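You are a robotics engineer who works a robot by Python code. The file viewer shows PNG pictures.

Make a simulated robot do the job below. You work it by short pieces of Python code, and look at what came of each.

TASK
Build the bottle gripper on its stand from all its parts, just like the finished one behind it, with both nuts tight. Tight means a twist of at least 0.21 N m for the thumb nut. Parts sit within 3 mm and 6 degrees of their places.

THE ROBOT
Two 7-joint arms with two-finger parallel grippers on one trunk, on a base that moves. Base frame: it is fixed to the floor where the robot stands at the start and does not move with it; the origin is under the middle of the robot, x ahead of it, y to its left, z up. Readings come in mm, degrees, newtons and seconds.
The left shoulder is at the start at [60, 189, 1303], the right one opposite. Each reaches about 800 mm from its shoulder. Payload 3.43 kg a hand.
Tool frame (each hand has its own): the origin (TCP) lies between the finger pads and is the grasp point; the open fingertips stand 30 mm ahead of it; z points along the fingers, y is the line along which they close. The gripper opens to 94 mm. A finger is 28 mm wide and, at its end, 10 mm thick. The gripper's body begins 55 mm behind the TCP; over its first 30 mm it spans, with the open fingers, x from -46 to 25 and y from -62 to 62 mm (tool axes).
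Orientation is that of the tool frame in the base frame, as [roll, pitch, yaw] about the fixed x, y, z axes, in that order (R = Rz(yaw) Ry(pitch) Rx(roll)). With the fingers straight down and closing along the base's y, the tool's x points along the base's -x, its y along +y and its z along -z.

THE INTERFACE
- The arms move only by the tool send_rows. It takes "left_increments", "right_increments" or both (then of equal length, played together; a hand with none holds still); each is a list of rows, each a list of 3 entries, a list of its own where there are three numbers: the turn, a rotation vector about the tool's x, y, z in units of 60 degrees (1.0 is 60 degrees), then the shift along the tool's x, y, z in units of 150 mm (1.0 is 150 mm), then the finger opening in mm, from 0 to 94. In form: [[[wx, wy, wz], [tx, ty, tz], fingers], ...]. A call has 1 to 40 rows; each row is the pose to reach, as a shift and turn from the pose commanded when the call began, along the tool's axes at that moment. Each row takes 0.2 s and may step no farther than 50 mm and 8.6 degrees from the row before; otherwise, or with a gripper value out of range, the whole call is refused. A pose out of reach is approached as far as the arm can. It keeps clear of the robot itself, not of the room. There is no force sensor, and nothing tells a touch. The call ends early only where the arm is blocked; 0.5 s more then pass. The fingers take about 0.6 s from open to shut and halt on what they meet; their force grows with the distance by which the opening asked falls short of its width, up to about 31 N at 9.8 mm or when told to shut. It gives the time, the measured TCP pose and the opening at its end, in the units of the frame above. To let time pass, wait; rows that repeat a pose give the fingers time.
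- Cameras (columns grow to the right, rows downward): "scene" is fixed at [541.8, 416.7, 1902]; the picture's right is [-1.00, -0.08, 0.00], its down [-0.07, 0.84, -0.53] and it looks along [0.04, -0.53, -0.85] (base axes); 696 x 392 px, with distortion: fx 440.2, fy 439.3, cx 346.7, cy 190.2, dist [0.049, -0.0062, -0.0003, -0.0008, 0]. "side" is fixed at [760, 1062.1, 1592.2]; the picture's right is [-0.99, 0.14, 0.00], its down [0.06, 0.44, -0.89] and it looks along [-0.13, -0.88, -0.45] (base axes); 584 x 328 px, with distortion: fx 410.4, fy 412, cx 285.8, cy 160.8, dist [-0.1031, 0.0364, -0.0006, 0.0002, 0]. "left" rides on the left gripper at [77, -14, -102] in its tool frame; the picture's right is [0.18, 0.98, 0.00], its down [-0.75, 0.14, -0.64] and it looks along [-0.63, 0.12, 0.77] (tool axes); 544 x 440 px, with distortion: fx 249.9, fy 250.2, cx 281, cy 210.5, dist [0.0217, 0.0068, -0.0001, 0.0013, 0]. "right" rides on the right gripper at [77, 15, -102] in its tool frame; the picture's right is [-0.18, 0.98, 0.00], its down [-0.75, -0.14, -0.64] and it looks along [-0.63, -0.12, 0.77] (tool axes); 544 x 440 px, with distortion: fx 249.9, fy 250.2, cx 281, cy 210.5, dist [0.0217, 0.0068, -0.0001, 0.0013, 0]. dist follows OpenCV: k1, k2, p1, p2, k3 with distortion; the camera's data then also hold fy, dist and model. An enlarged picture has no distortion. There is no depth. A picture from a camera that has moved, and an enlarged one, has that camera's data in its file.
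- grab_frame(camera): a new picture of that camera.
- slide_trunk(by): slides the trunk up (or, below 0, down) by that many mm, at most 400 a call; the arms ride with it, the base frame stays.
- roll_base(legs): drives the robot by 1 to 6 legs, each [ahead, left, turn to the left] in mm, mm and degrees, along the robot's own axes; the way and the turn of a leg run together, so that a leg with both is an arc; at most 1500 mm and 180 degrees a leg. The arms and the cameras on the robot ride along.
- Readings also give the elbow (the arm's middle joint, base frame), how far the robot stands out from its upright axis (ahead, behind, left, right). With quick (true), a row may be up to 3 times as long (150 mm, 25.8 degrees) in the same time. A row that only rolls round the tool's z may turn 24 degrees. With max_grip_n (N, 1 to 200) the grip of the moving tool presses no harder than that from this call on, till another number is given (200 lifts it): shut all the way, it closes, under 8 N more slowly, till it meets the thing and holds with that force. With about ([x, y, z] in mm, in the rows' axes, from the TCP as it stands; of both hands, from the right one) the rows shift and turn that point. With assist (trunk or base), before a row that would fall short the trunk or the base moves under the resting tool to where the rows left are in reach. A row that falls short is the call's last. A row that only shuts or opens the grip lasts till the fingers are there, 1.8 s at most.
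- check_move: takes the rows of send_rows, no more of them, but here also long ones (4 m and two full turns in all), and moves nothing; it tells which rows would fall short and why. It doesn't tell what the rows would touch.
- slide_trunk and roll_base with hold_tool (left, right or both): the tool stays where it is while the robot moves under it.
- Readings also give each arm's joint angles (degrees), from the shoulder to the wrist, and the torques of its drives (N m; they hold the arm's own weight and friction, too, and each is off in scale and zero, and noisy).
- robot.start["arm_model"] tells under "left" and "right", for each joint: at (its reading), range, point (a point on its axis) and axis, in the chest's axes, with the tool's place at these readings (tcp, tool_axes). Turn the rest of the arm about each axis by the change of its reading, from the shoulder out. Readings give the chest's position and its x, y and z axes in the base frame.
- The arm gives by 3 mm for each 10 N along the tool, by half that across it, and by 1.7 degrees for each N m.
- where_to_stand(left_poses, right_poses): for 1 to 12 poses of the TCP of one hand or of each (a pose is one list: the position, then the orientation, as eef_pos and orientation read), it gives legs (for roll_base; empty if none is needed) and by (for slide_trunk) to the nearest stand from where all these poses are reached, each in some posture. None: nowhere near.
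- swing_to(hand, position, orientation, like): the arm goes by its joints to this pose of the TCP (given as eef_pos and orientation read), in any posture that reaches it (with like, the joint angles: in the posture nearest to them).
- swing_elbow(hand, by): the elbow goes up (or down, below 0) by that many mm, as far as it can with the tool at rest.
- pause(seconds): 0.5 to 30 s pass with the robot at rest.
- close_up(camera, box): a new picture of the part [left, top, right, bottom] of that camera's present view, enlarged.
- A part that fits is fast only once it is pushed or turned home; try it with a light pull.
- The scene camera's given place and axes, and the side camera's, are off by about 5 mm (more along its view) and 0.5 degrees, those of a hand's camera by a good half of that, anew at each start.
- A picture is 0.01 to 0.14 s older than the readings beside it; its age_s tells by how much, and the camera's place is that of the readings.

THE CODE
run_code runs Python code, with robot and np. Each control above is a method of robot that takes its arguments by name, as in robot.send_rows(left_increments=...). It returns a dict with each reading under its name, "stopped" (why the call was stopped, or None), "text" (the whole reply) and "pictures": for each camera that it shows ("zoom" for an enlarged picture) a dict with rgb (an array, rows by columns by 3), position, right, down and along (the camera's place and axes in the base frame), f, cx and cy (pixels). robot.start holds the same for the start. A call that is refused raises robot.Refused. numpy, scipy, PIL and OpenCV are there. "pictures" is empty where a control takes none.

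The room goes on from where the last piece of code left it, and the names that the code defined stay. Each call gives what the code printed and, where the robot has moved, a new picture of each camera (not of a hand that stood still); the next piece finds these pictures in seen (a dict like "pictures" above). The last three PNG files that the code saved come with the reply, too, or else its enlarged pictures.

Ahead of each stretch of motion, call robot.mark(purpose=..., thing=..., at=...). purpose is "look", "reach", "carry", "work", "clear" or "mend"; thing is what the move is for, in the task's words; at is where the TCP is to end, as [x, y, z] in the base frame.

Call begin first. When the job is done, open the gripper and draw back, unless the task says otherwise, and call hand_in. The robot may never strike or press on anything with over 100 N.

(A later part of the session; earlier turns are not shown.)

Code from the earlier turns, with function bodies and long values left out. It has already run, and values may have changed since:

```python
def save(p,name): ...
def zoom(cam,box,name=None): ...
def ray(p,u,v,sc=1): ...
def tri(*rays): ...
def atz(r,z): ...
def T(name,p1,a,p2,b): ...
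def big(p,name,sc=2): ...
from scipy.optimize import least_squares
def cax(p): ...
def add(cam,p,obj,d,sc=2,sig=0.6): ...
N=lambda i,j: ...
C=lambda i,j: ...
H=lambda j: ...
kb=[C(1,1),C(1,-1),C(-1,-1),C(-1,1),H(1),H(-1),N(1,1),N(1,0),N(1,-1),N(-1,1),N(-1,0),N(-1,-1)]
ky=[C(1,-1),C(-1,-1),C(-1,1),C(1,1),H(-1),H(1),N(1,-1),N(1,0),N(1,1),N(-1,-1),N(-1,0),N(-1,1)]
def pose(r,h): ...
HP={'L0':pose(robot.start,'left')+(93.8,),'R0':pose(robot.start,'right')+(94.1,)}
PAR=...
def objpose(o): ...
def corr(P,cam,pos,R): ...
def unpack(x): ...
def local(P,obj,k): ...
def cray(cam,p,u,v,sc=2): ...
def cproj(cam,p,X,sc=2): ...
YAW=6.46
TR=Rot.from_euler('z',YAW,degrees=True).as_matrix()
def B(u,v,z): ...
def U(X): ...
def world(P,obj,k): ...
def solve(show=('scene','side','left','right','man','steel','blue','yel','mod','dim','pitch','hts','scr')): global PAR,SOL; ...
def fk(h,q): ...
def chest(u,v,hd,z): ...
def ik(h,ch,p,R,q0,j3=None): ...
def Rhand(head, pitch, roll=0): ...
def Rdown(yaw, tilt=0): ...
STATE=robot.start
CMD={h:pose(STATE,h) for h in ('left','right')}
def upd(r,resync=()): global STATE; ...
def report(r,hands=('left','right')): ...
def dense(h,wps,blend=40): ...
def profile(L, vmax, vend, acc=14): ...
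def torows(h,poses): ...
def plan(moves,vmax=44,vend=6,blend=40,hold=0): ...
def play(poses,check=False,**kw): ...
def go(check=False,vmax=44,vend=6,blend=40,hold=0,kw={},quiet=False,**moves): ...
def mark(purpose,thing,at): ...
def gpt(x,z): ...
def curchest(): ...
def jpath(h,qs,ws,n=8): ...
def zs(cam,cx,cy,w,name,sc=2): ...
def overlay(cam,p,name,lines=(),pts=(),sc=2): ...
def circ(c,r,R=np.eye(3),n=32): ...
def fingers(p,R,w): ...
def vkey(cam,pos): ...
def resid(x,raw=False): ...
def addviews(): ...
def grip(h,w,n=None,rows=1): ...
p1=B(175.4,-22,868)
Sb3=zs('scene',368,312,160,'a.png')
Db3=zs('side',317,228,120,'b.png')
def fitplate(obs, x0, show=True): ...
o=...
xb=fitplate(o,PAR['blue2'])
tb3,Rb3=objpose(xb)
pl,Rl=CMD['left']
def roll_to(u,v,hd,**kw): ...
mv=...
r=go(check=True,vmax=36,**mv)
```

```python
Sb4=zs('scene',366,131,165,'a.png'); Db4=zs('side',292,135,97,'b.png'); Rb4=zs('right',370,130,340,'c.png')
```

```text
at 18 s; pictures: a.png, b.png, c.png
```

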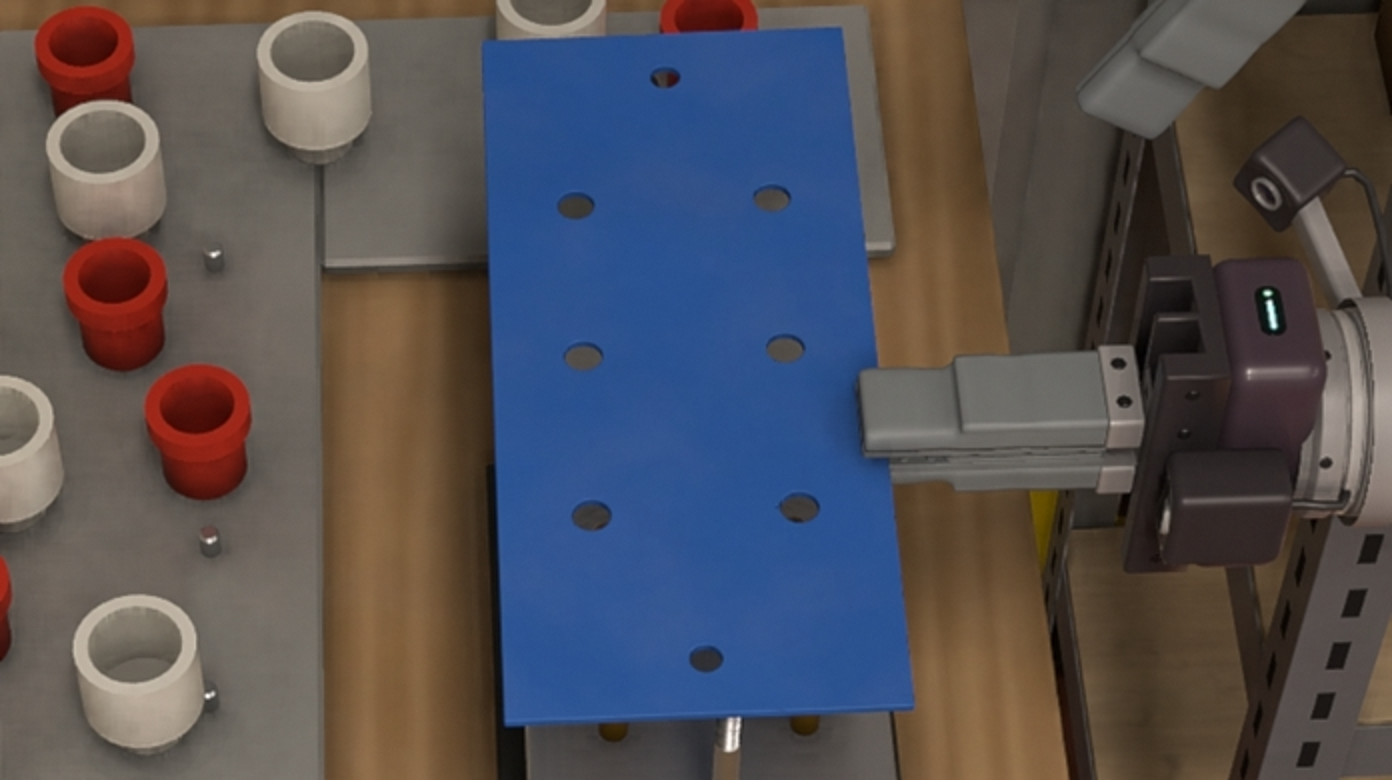

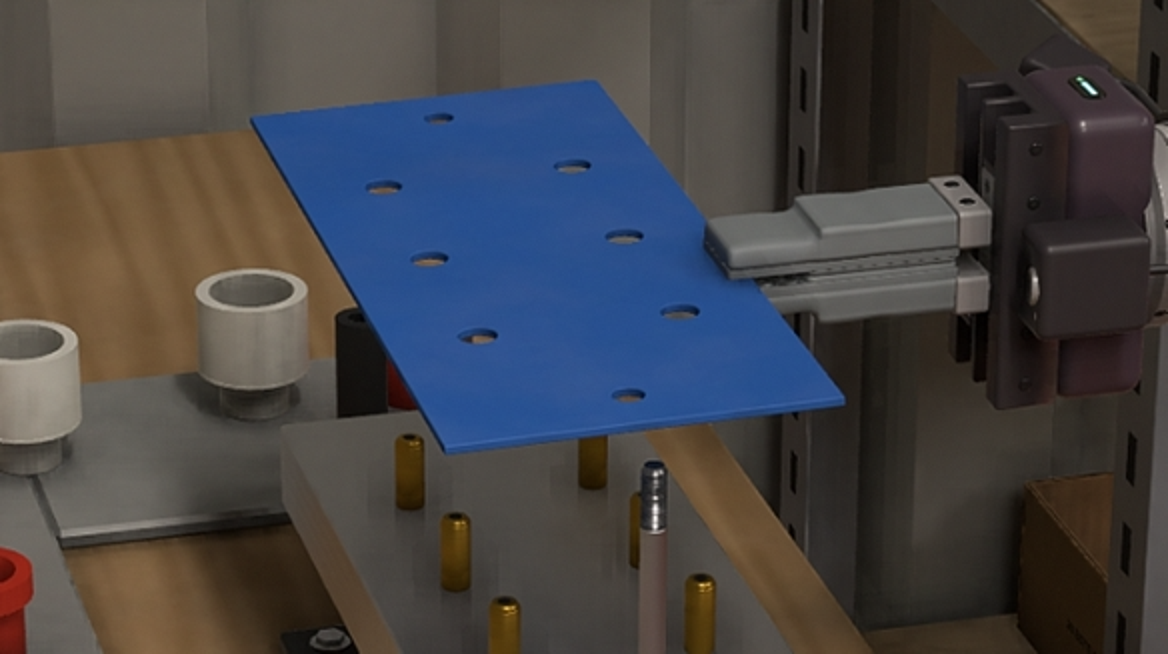

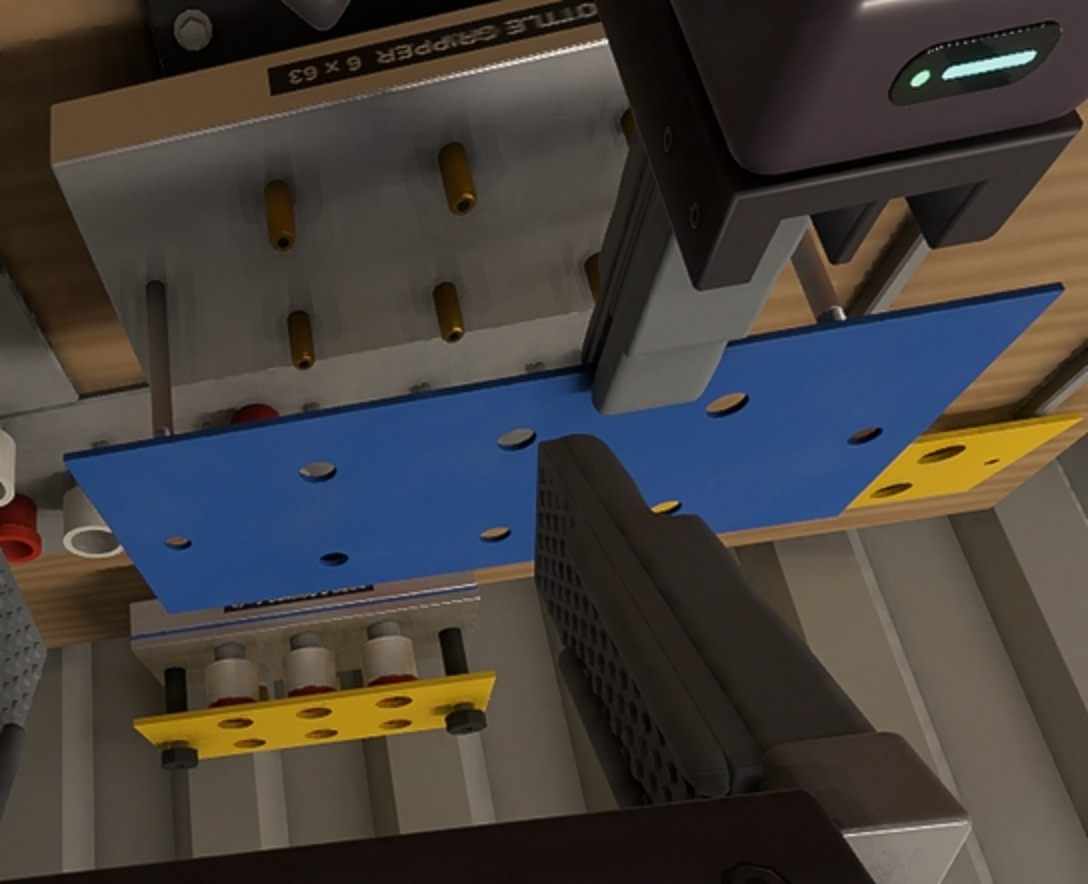

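```python
PAR['blue4']=np.r_[B(133,-517,1008),YAW,0,0]
add('scene',Sb4,'blue4',dict(zip(ky,[(483,42),(840,28),(913,704),(504,721),(665,77),(706,659),(575,205),(583,356),(591,515),(771,197),(785,348),(799,507)])))
add('side',Db4,'blue4',dict(zip(ky,[(250,118),(595,80),(845,400),(444,445),(438,118),(628,395),(384,187),(429,259),(477,336),(572,166),(624,236),(679,312)])))
add('right',Rb4,'blue4',{C(-1,-1):(66,461),C(-1,1):(1063,291),C(1,-1):(168,613),H(-1):(177,542),H(1):(864,435),N(-1,-1):(317,471),N(-1,0):(516,438),N(-1,1):(727,404),N(1,-1):(333,559),N(1,0):(495,534)})
add('right',Rb4,'man',{N(-1,-1):(283,242),N(-1,0):(464,205),N(1,-1):(304,363),N(1,0):(455,336)})
HP['L2']=pose(STATE,'left')+(2.4,)
add('scene',Sb4,'L2',{('scr',1,-1):(1118,363),('scr',-1,-1):(1124,401)},sig=1.5)
add('side',Db4,'L2',{('scr',1,-1):(951,184),('scr',-1,-1):(966,202)},sig=1.5)
addviews(); solve(('scene','side','man','blue4','dim','scr'))
tm,Rm_=objpose(PAR['man']); t4,R4=objpose(PAR['blue4'])
for j in (-1,1): print(U(world(PAR,'blue4',H(j))),U(world(PAR,'man',H(j))))
```

```text
scene [ 3.36  3.89 13.31  0.04 -0.05  0.54] +- [1.09 0.87 1.37 0.05 0.07 0.05]
side [ 1.83  1.66 -3.03 -0.23 -0.12  0.15] +- [1.46 0.95 1.75 0.04 0.07 0.05]
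man [ 547.39 -344.86  890.09    6.43] +- [0.54 0.76 0.76 0.07]
blue4 [ 555.19 -343.19 1005.83    6.2     0.28    0.8 ] +- [0.51 0.76 0.62 0.08 0.07 0.14]
dim [117.94 119.1  274.89  25.17  92.04  20.37  65.28  76.11] +- [0.19 0.21 0.42 0.34 0.39 0.28 0.67 0.65]
scr [  7.52  16.16 -48.9 ] +- [0.28 0.56 0.59]
rms 0.5608562676626974
[ 133.74 -635.82 1005.26] [ 126.27 -636.61  982.13]
[ 134.81 -399.95 1006.4 ] [ 126.39 -400.73  982.13]
at 18 s; pictures: none, as the robot has not moved
```

```python
def retarget(h,t_now,R_now,t_goal,R_goal):
    p,R=CMD[h]; D=R_goal@R_now.T
    return t_goal+D@(p-t_now), D@R
pa,Ra_=retarget('left',t4,R4,tm+[0,0,92+3+3],Rm_)
mark('carry','blue gasket',pa-[0,0,84])
go(left=[(pa,Ra_,0)],vmax=12,vend=5)
def plate_lines(t,R,rn=6,rs=5):
    W,L=PAR['dim'][1:3]
    return [[t+R@np.array([x*W/2,y*L/2,0]) for x,y in ((1,1),(1,-1),(-1,-1),(-1,1),(1,1))]]+[circ(t+R@local(PAR,'p',N(i,j)),rn,R) for i in (-1,1) for j in (-1,0,1)]+[circ(t+R@local(PAR,'p',H(j)),rs,R) for j in (-1,1)]
Sb5=zs('scene',366,135,165,'a.png'); Db5=zs('side',292,135,97,'b.png')
```

```text
t 19.6 stopped None base [-436.56 -299.38] -0.1 chest z 1143.9
left uvz [  44.89 -485.23  985.9 ] err [-0.09  1.02 -1.07] [-0.22  0.1  -0.23] w 2.4 q [-60.1, 61.2, 15.1, 82.7, 61.3, -80.3, 72.0] tq [-0.07, -17.37, -9.05, -3.71, -0.48, -1.41, 0.01]
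at 20 s; pictures: scene, left, side, a.png, b.png
```

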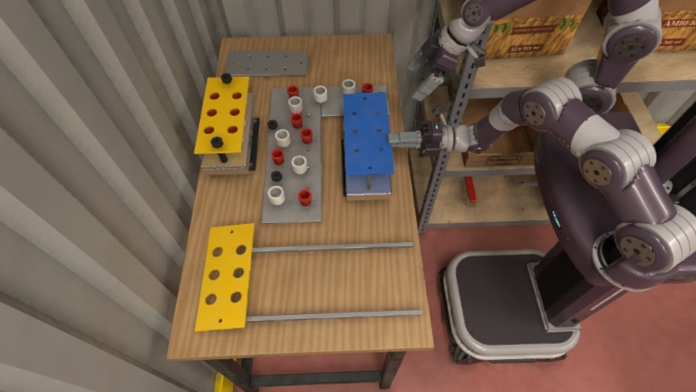

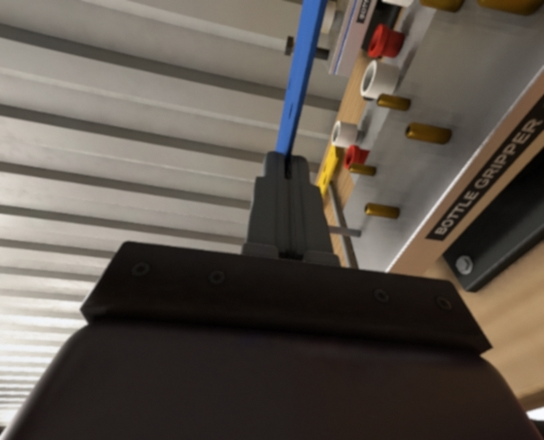

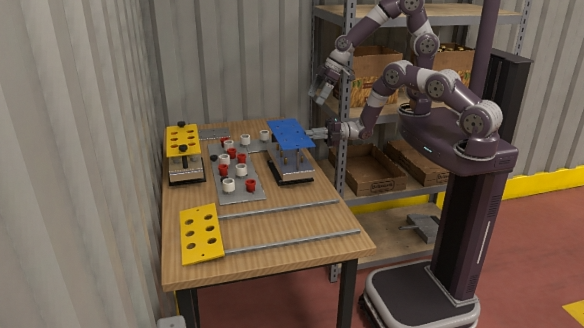

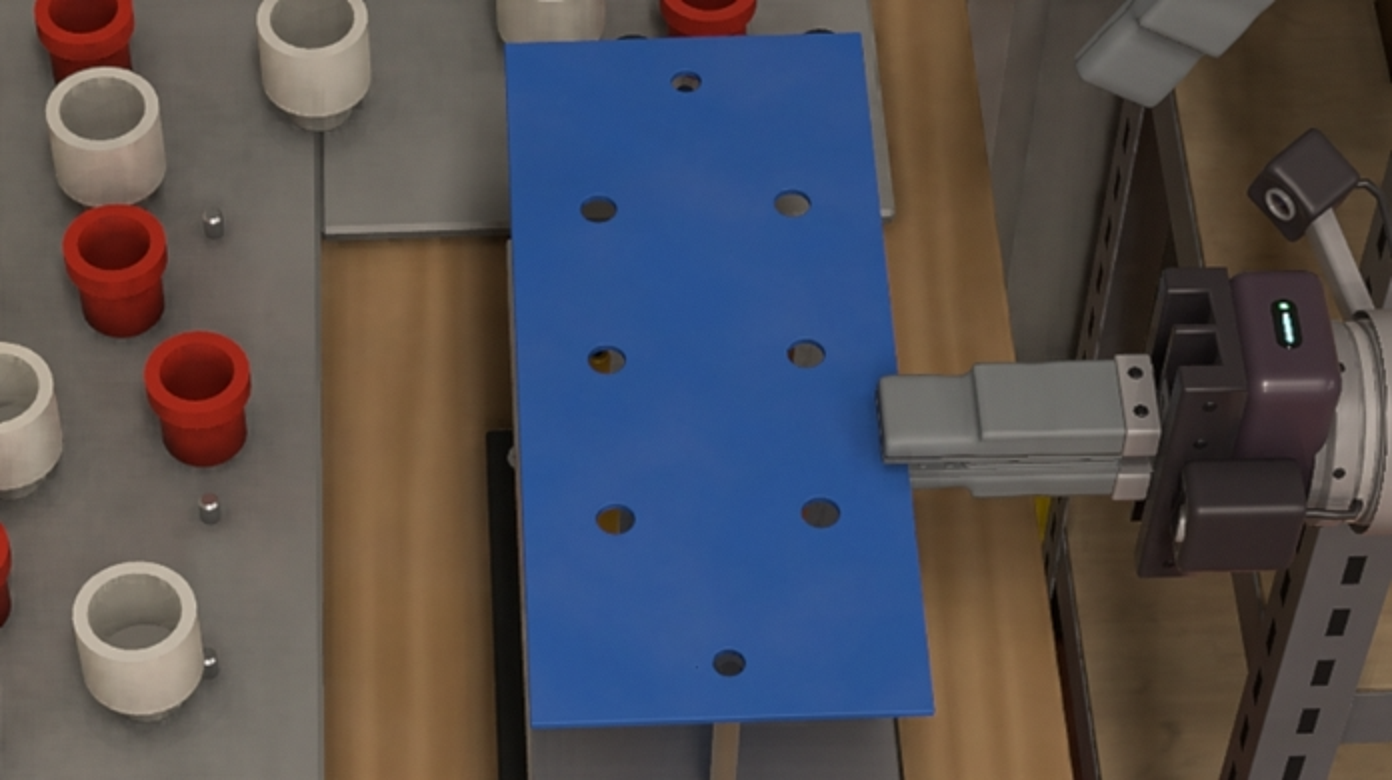

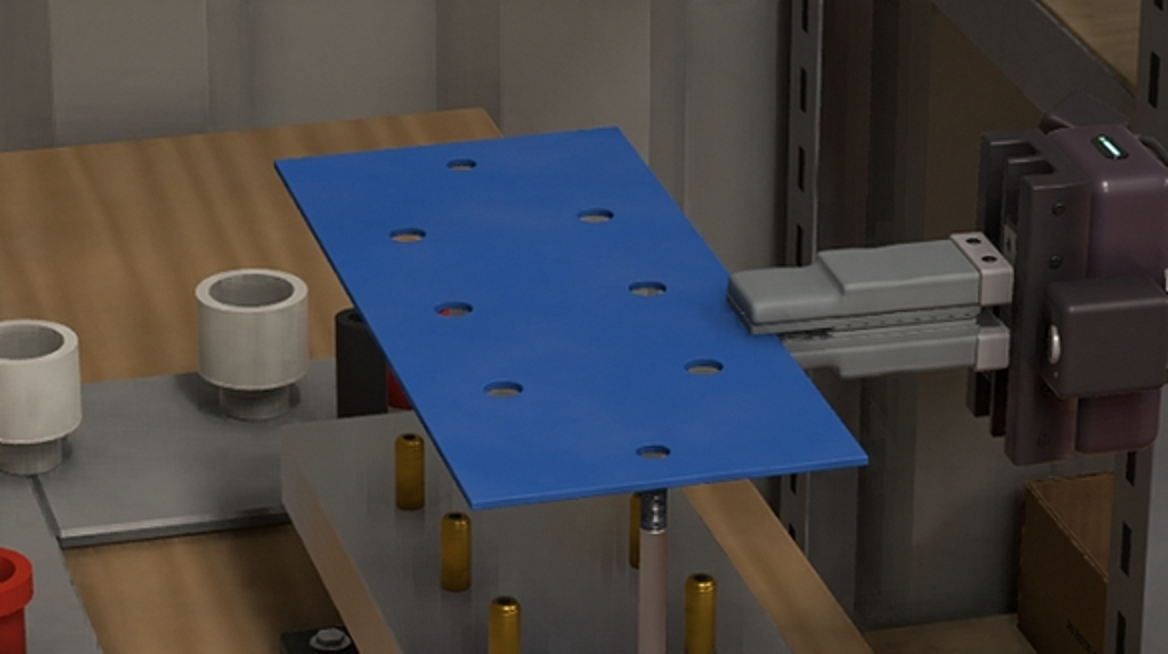

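```python
o=[('scene',Sb5,dict(zip(ky,[(506,44),(860,33),(933,709),(532,723),(685,82),(729,662),(598,209),(606,359),(615,519),(792,203),(806,353),(820,512)]))),
   ('side',Db5,dict(zip(ky,[(274,161),(617,127),(866,459),(471,502),(461,164),(652,452),(407,235),(453,309),(503,388),(595,215),(647,288),(703,366)])))]
x5=fitplate(o,PAR['blue4']); t5,R5=objpose(x5)
errs=[(t5+R5@local(PAR,'p',H(j))-world(PAR,'man',H(j)))@TR for j in (-1,1)]; print(errs)
if max(np.linalg.norm(e[:2]) for e in errs)<0.8:
    pa,Ra_=retarget('left',t5,R5,tm+[0,0,92-12],Rm_)
    go(left=[(pa+[0,0,15],Ra_,0,0),(pa,Ra_,0)],vmax=6,vend=5)
    Sb5=zs('scene',366,140,165,'a.png'); Db5=zs('side',292,140,97,'b.png')
```

```text
plate uvz [ 126.64 -517.76  987.76] yaw -0.26 tilts [-0.16  0.21] rms px 0.53
[array([-0.16,  0.9 ,  5.95]), array([0.78, 0.9 , 5.31])]
at 20 s; pictures: none, as the robot has not moved
```

```python
pa,Ra_=retarget('left',t5,R5,tm+[0,0,92-10],Rm_)
r=play({'left':[(pa+[0,0,z],Ra_,0) for z in (15,13.5,11,8,4,0)]}); report(r,['left'])
Sb5=zs('scene',366,140,165,'a.png'); Db5=zs('side',292,140,97,'b.png')
```

```text
t 21.2 stopped None base [-436.56 -299.38] -0.1 chest z 1143.9
left uvz [  44.72 -486.72  970.5 ] err [ 0.17  0.76 -0.59] [-0.18  0.    0.04] w 2.4 q [-60.4, 64.1, 15.1, 80.1, 61.9, -81.0, 72.2] tq [-0.31, -17.23, -9.12, -3.49, -0.47, -1.35, 0.02]
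at 21 s; pictures: scene, left, side, a.png, b.png
```

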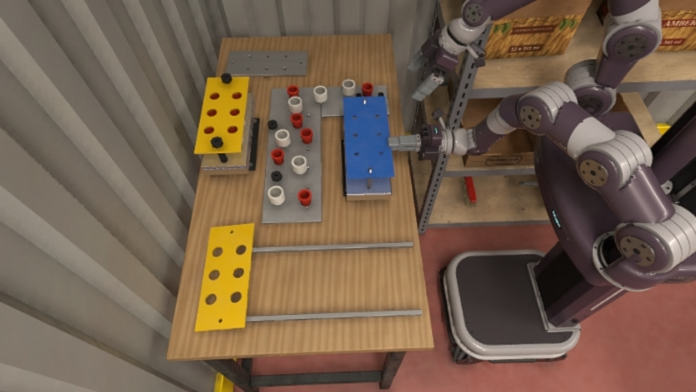

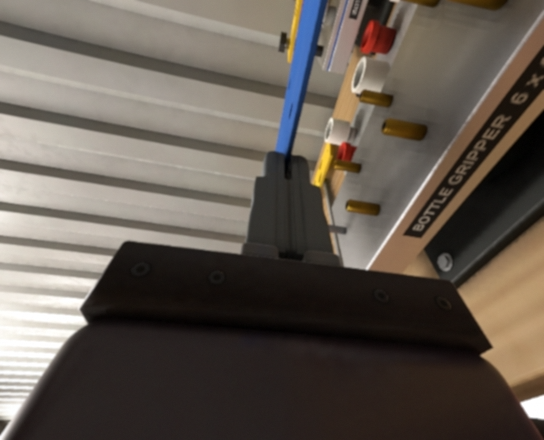

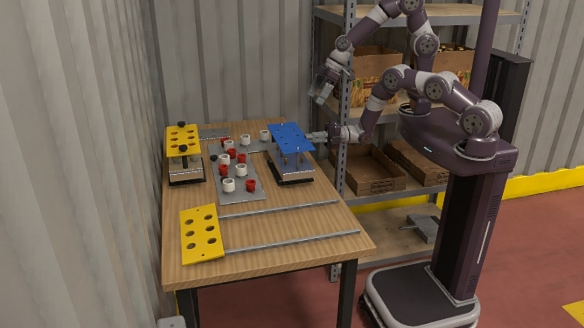

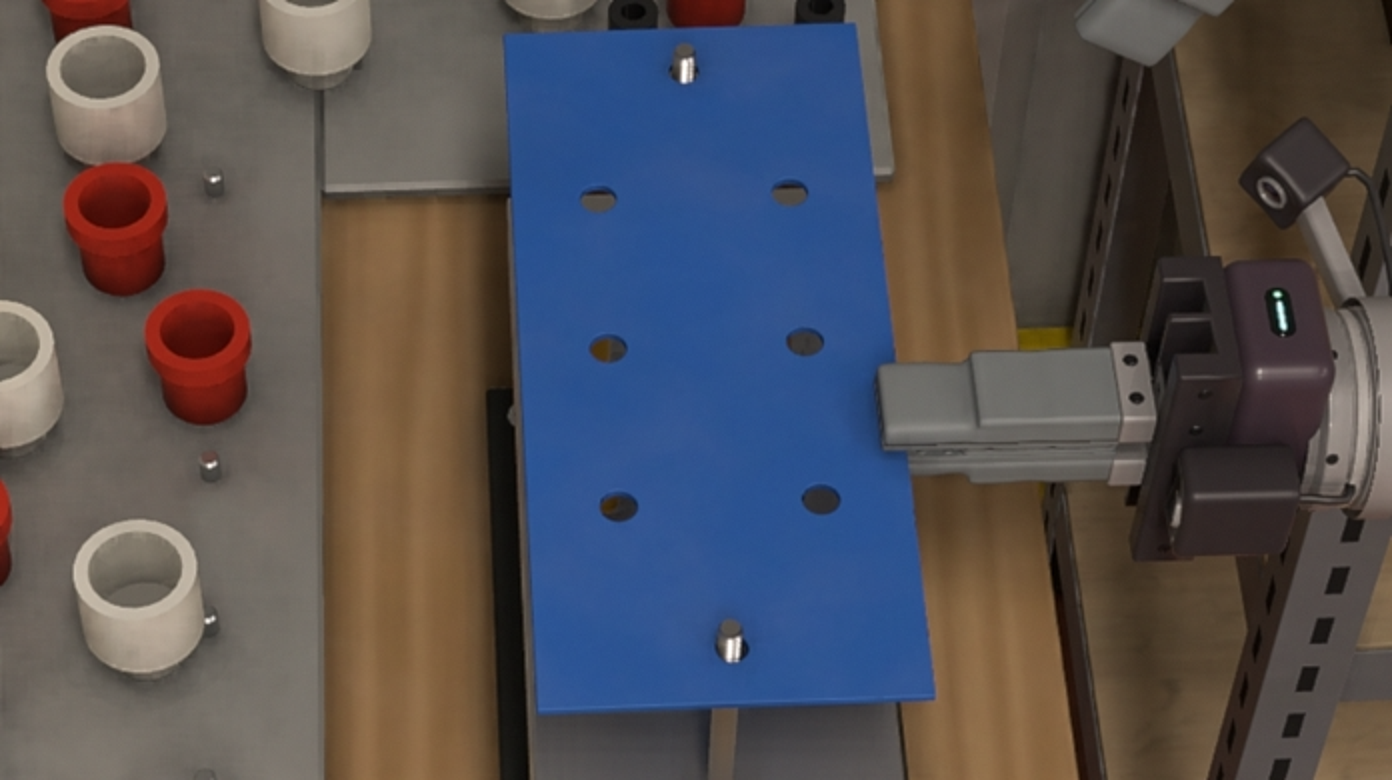

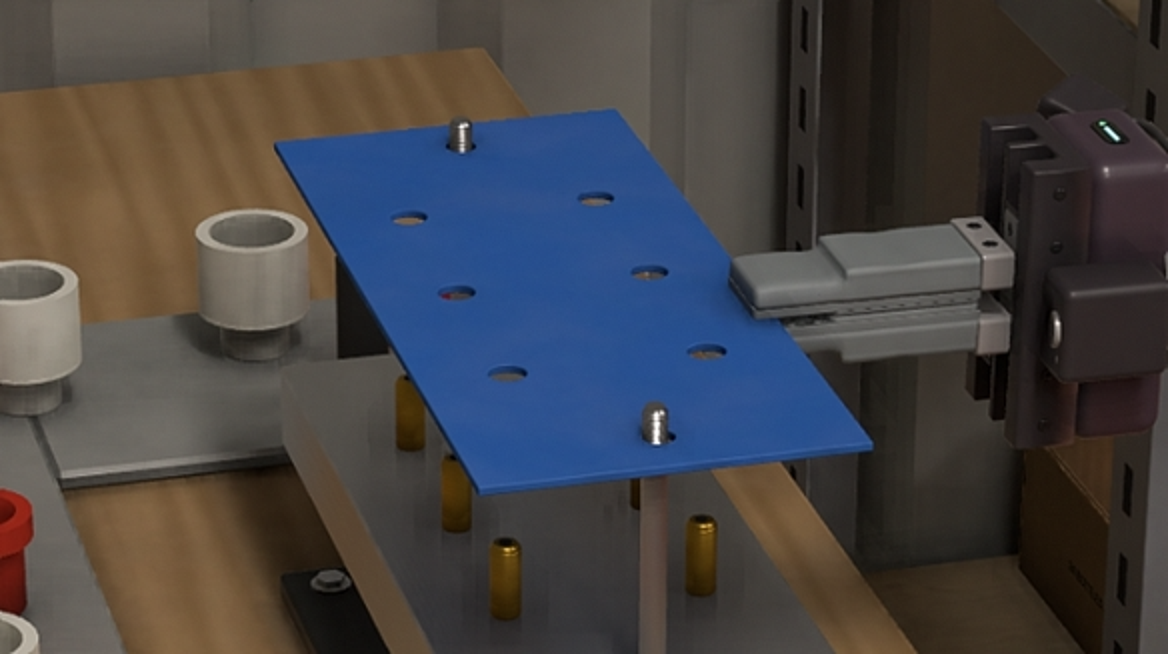

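```python
p,R=CMD['left']
go(left=[(p+TR@[0.3,0,-65.5],R,0)],vmax=14,vend=5)
Sb5=zs('scene',366,155,165,'a.png'); Db5=zs('side',295,158,97,'b.png')
```

```text
t 22.9 stopped None base [-436.56 -299.38] -0.1 chest z 1143.9
left uvz [  44.54 -486.6   904.3 ] err [-0.32  0.88 -1.29] [-0.08  0.    0.04] w 2.4 q [-60.3, 75.7, 14.8, 70.3, 61.7, -81.6, 73.5] tq [-0.22, -17.72, -8.55, -3.22, -0.48, -1.38, 0.03]
at 23 s; pictures: scene, left, side, a.png, b.png
```

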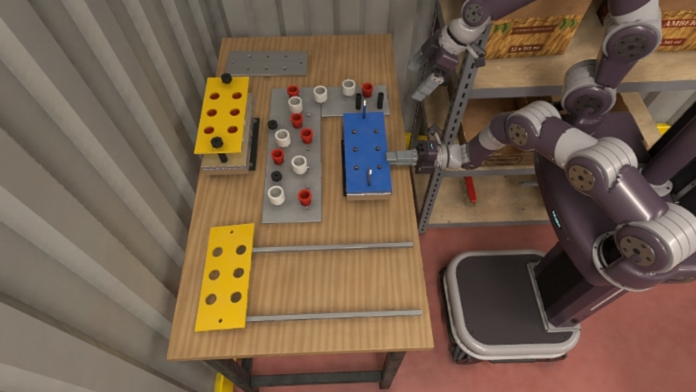

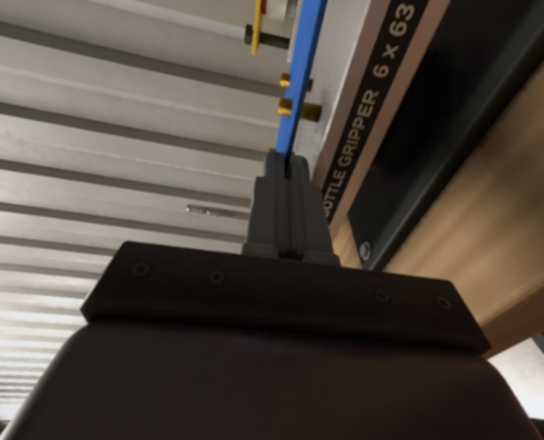

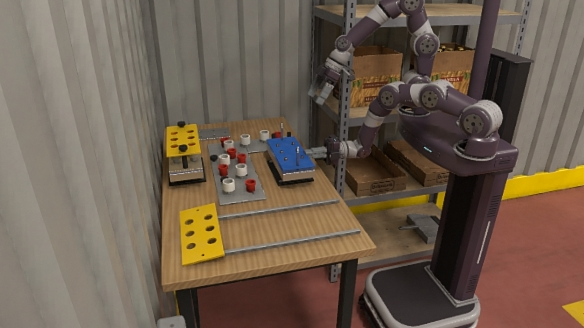

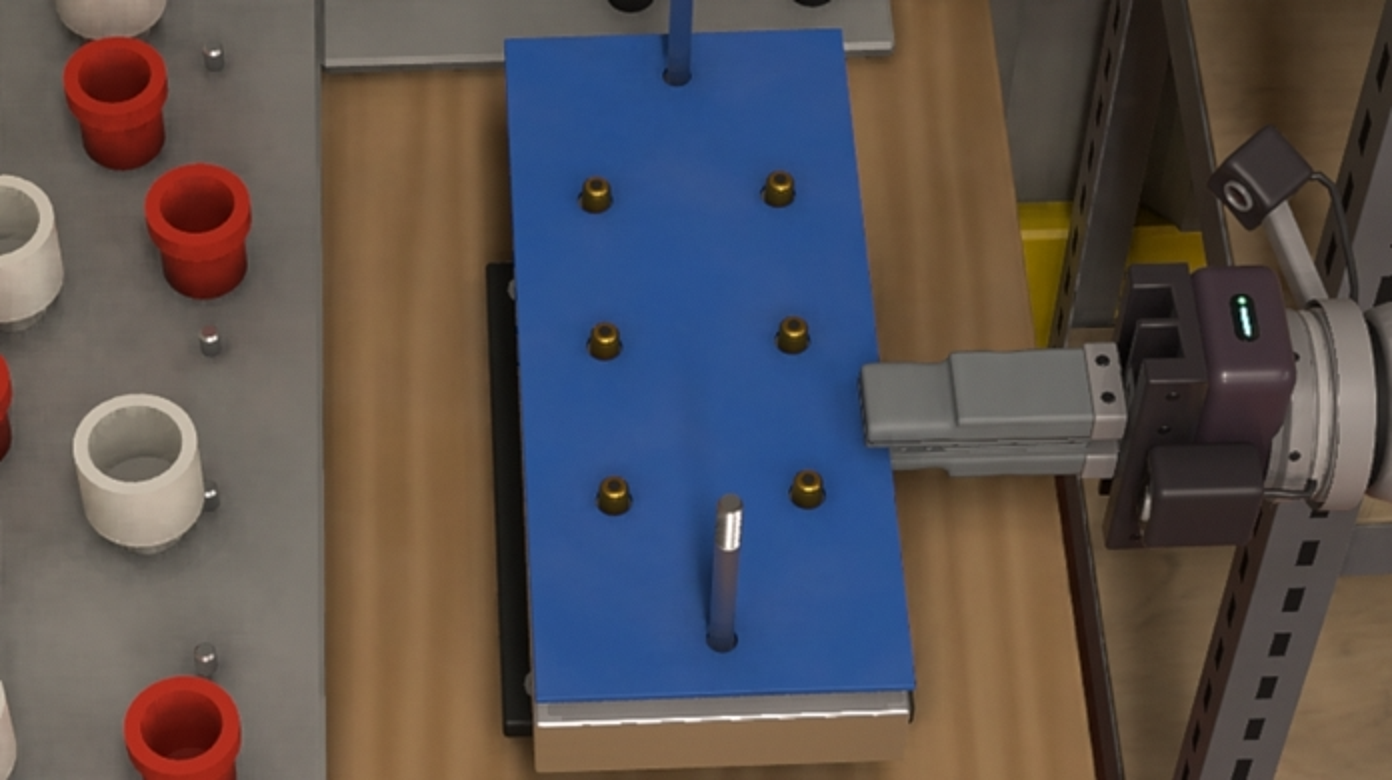

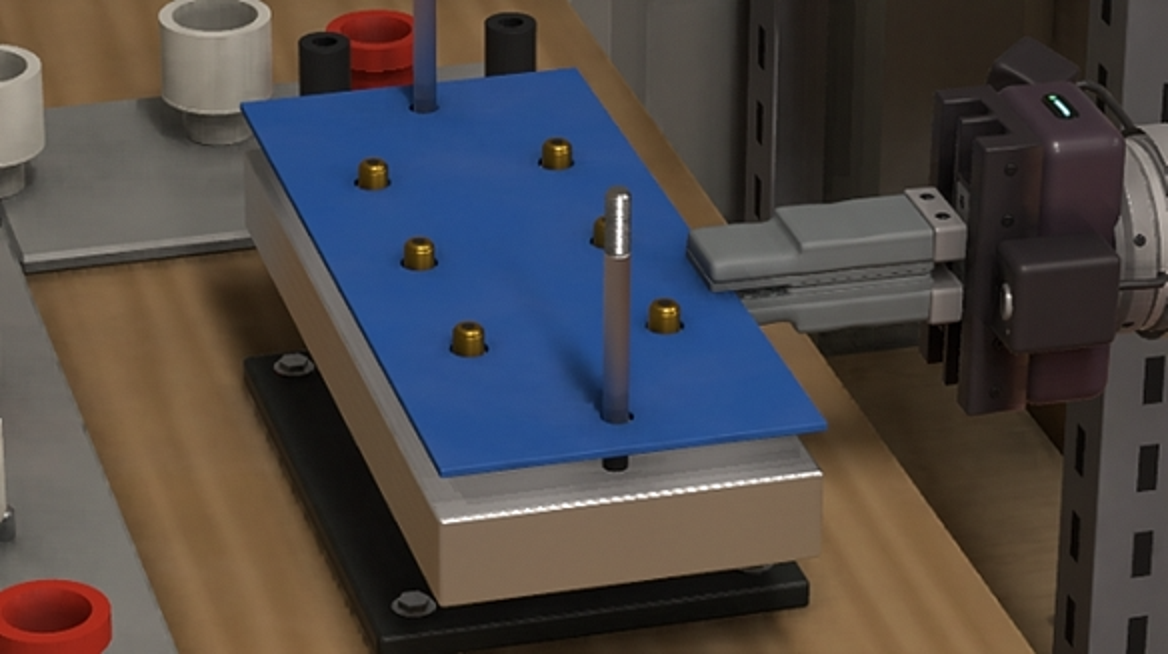

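```python
p,R=CMD['left']
mark('clear','blue gasket',p-R[:,2]*45)
grip('left',8)
go(left=[(p-R[:,2]*45,R,10)],vmax=14,vend=10)
Sb5=zs('scene',366,155,165,'a.png'); Db5=zs('side',295,158,97,'b.png')
ch=chest(-90,-370,0,1230); qR=STATE['right_joint angles']
for nm,pp,RR in [('press',B(450,-965,860),Rdown(-45,30)),('end',B(35,-965,860),Rdown(-33,30)),('pinch',B(-22,-920,830),Rhand(-80,25,0)),('lift',B(0,-880,1010),Rhand(-75,0,0))]:
    qR,e,P=ik('right',ch,pp,RR,qR); print(nm,qR,round(e,1),'elbow',P[3],'wrist',P[5])
print(ik('right',chest(-440,-330,0,1180),B(60,-556,1005),Rhand(0,0,0),qR))
print(ik('left',curchest(),B(-437+250,-300+400,1000),Rhand(-40,30,180),STATE['left_joint angles']))
```

```text
width 8.9 t 23.7 [-0.2, -17.43, -8.22, -3.05, -0.42, -1.25, 0.02]
t 24.8 stopped None base [-436.56 -299.38] -0.1 chest z 1143.9
left uvz [  -1.03 -485.47  904.7 ] err [-0.89  2.17 -0.18] [-0.18  0.1  -0.16] w 8.8 q [-65.7, 72.7, 17.9, 74.8, 66.3, -84.9, 76.7] tq [-0.08, -15.49, -7.86, -2.93, -0.27, -1.12, -0.04]
press [ 39.34  81.25  15.98  36.96 -10.11  16.25  14.63] 0.0 elbow [ 208.59 -754.06 1200.97] wrist [ 377.46 -892.56 1037.53]
end [ 93.26  61.59  16.43  98.72 -65.51 -28.43   6.01] 0.0 elbow [ -48.46 -859.01 1305.63] wrist [ -51.01 -909.21 1037.52]
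pinch [ 97.44  88.25  17.03 108.6  -15.88 -97.46  80.27] 0.0 elbow [ -70.34 -857.7  1160.65] wrist [ -54.29 -736.99  916.55]
lift [ 100.1    34.93   78.84   94.14  -27.91 -115.     77.31] 0.0 elbow [ -70.19 -776.22 1265.34] wrist [ -53.09 -682.   1009.92]
(array([  9.23,  19.35,  78.16,  82.7 ,  -9.23, -90.16,  90.03]), np.float64(0.00031860931134759844), array([[-381.1 , -517.6 , 1080.7 ],
       [-381.19, -517.5 , 1180.7 ],
       [-329.44, -525.75, 1330.49],
       [-178.47, -550.34, 1275.57],
       [-144.53, -555.95, 1188.85],
       [-145.  , -556.03, 1004.91],
       [ -75.  , -556.02, 1004.95]]))
(array([-101.3 ,  146.76,   95.  ,   44.1 ,   68.51, -115.  ,  172.  ]), np.float64(115.73759095164651), array([[-376.83, -109.12, 1044.2 ],
       [-376.93, -109.  , 1144.2 ],
       [-393.93, -194.49, 1011.52],
       [-363.17,  -41.35,  966.83],
       [-344.85,   49.57,  957.02],
       [-310.04,  223.19, 1007.11],
       [-256.42,  189.93,  976.8 ]]))
at 25 s; pictures: scene, left, side, a.png, b.png
```

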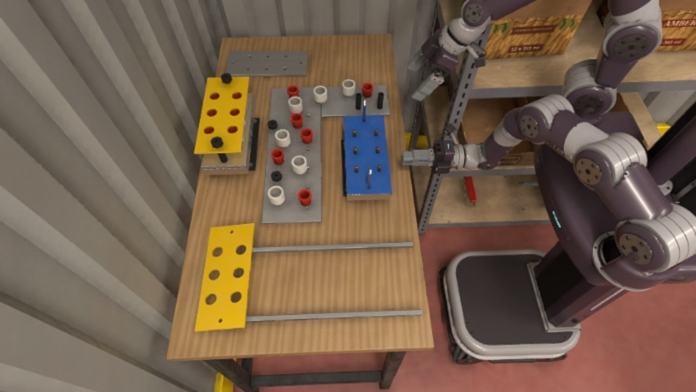

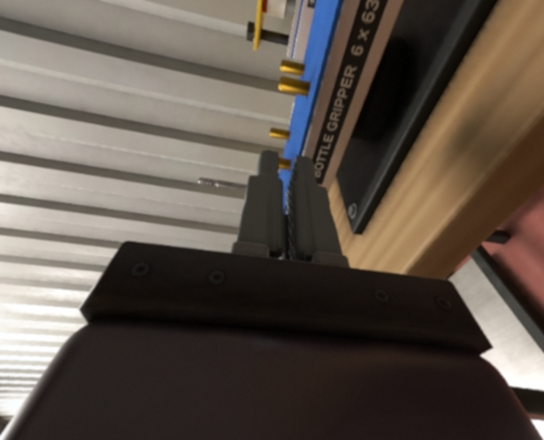

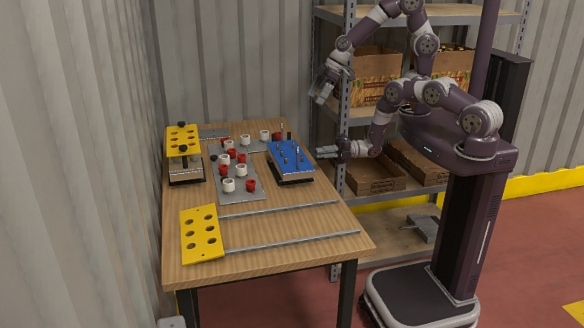

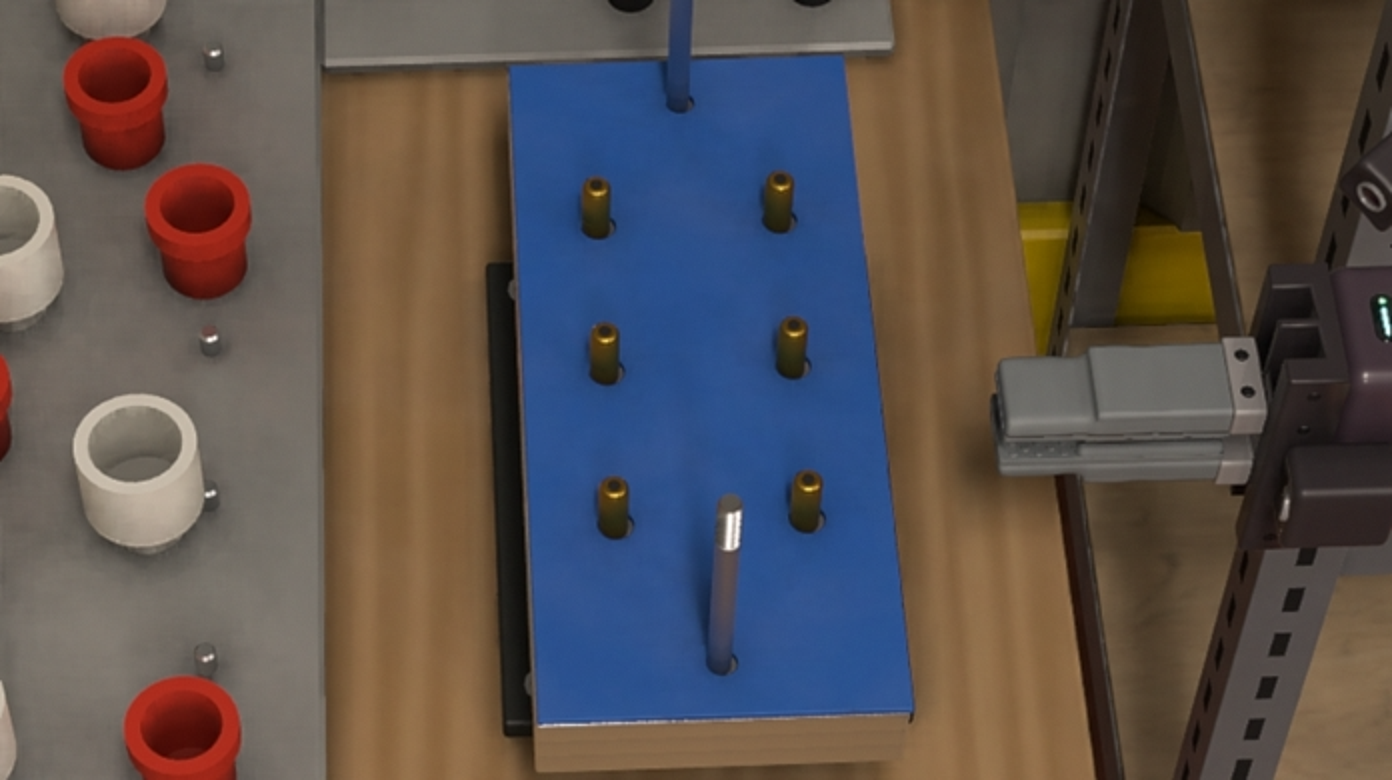

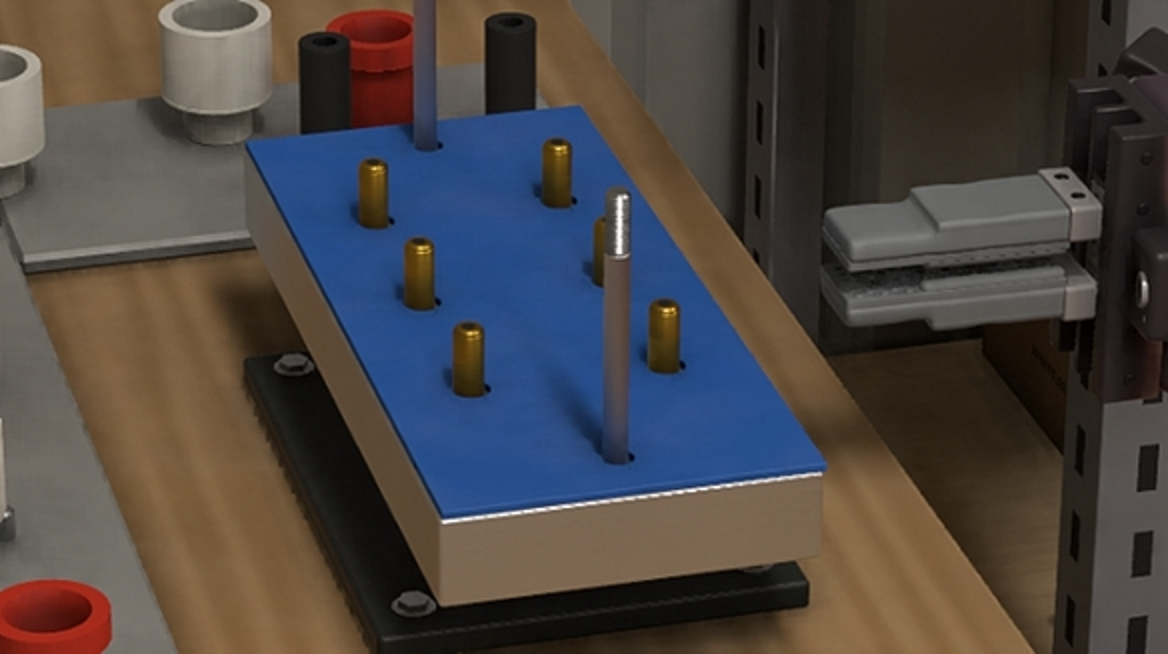

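```python
pk=B(-437+330,-299+400,985)
mark('clear','blue gasket',pk)
mv=dict(left=[(B(-15,-380,950),Rhand(-5,12,180),20,70),(B(-30,-130,985),Rhand(0,32,180),30,120),(pk,Rhand(10,45,180),30)])
r=go(check=True,**mv)
if 'every row' in r['text']:
    go(vend=12,**mv)
    mark('reach','steel plate',B(457,-973,870))
    r=robot.slide_trunk(by=86); upd(r,('left','right'))
    roll_to(-90,-370,0)
```

```text
18 rows: every row is in reach
t 29.2 stopped None base [-436.56 -299.38] -0.1 chest z 1139.4
left uvz [-107.63  100.95  983.  ] err [-0.63 -0.05 -2.  ] [-0.08 -0.12 -0.06] w 29.3 q [55.9, 10.4, 30.4, 132.7, -51.3, -40.8, 97.3] tq [-0.38, -8.41, -6.13, -1.83, 0.0, -0.78, -0.05]
leg [346.5923727711308, -70.43429208061168, 0.05999999999999961]
t 33.6 stopped None base [ -78.82 -366.36] -0.2 chest z 1224.8
left uvz [ 255.66   27.91 1069.3 ] err [0. 0. 0.] [0. 0. 0.] w 29.3 q [55.9, 10.5, 30.2, 132.8, -51.3, -40.8, 97.2] tq [0.05, -8.35, -5.97, -1.88, -0.01, -0.81, -0.02]
right uvz [ 352.35 -660.24 1196.4 ] err [0. 0. 0.] [0. 0. 0.] w 94.1 q [20.7, -2.7, 15.0, 120.2, 28.7, 21.4, -45.0] tq [-0.28, -6.09, -7.69, -3.22, -0.03, -0.31, -0.05]
at 34 s; pictures: scene, right, left, side
```

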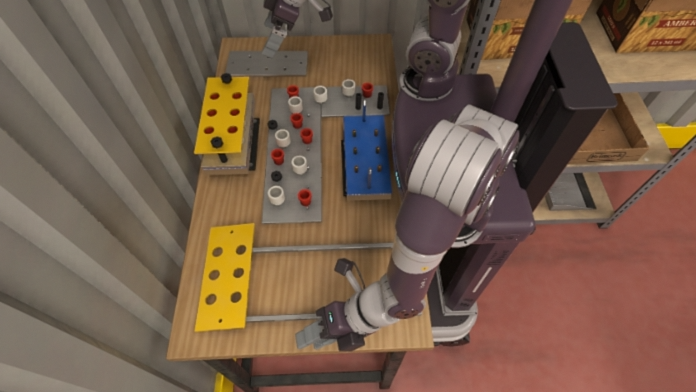

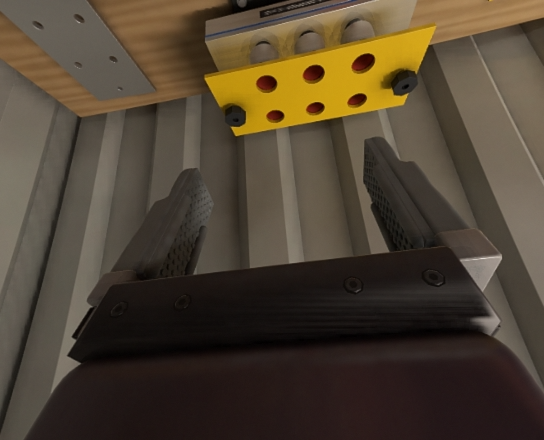

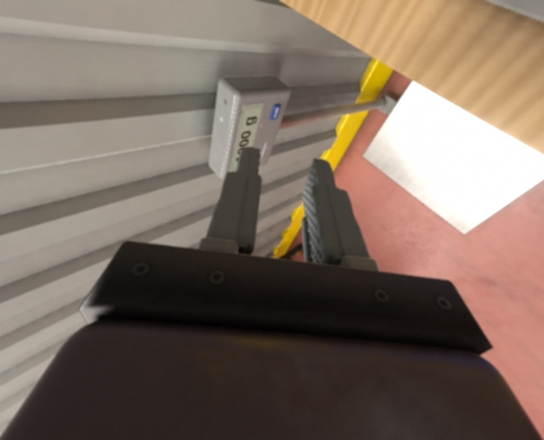

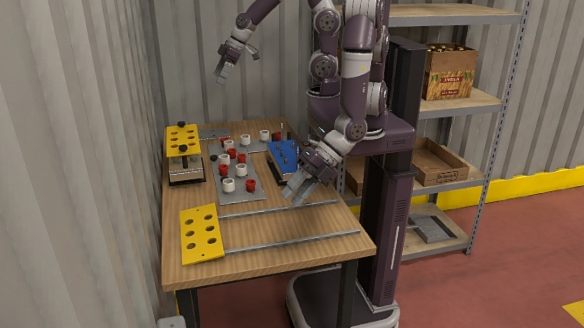

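```python
ts,Rs_=objpose(PAR['steel']); print(U(ts),PAR['steel'][3]-YAW)
Rp=Rdown(-45,30); cpt=ts+Rs_@np.array([0,15,0])
tipoff=Rp@np.array([14,0,30]); tipoff[2]+=1
pp=cpt-tipoff
mark('reach','steel plate',pp)
mv=dict(right=[(B(410,-880,1020),Rdown(-35,30),66,90),(pp+[0,0,10],Rp,60)])
r=go(check=True,**mv)
if 'every row' in r['text']:
    go(**mv)
    S1=zs('scene',268,58,130,'a.png'); D1=zs('side',210,125,100,'b.png'); R1=zs('right',280,150,400,'c.png')
```

```text
[ 441.7  -971.78  828.28] -92.18198139256413
15 rows: every row is in reach
t 37.6 stopped None base [ -78.92 -366.35] -0.2 chest z 1242.1
right uvz [ 453.8  -970.42  870.  ] err [-0.86 -0.1  -0.26] [ 0.19 -0.05  0.04] w 60.8 q [40.4, 92.1, -13.5, 61.1, -11.1, 10.6, 14.8] tq [-0.57, -16.88, -10.19, -2.76, -0.22, -0.45, -0.02]
at 38 s; pictures: scene, right, side, a.png, b.png, c.png
```

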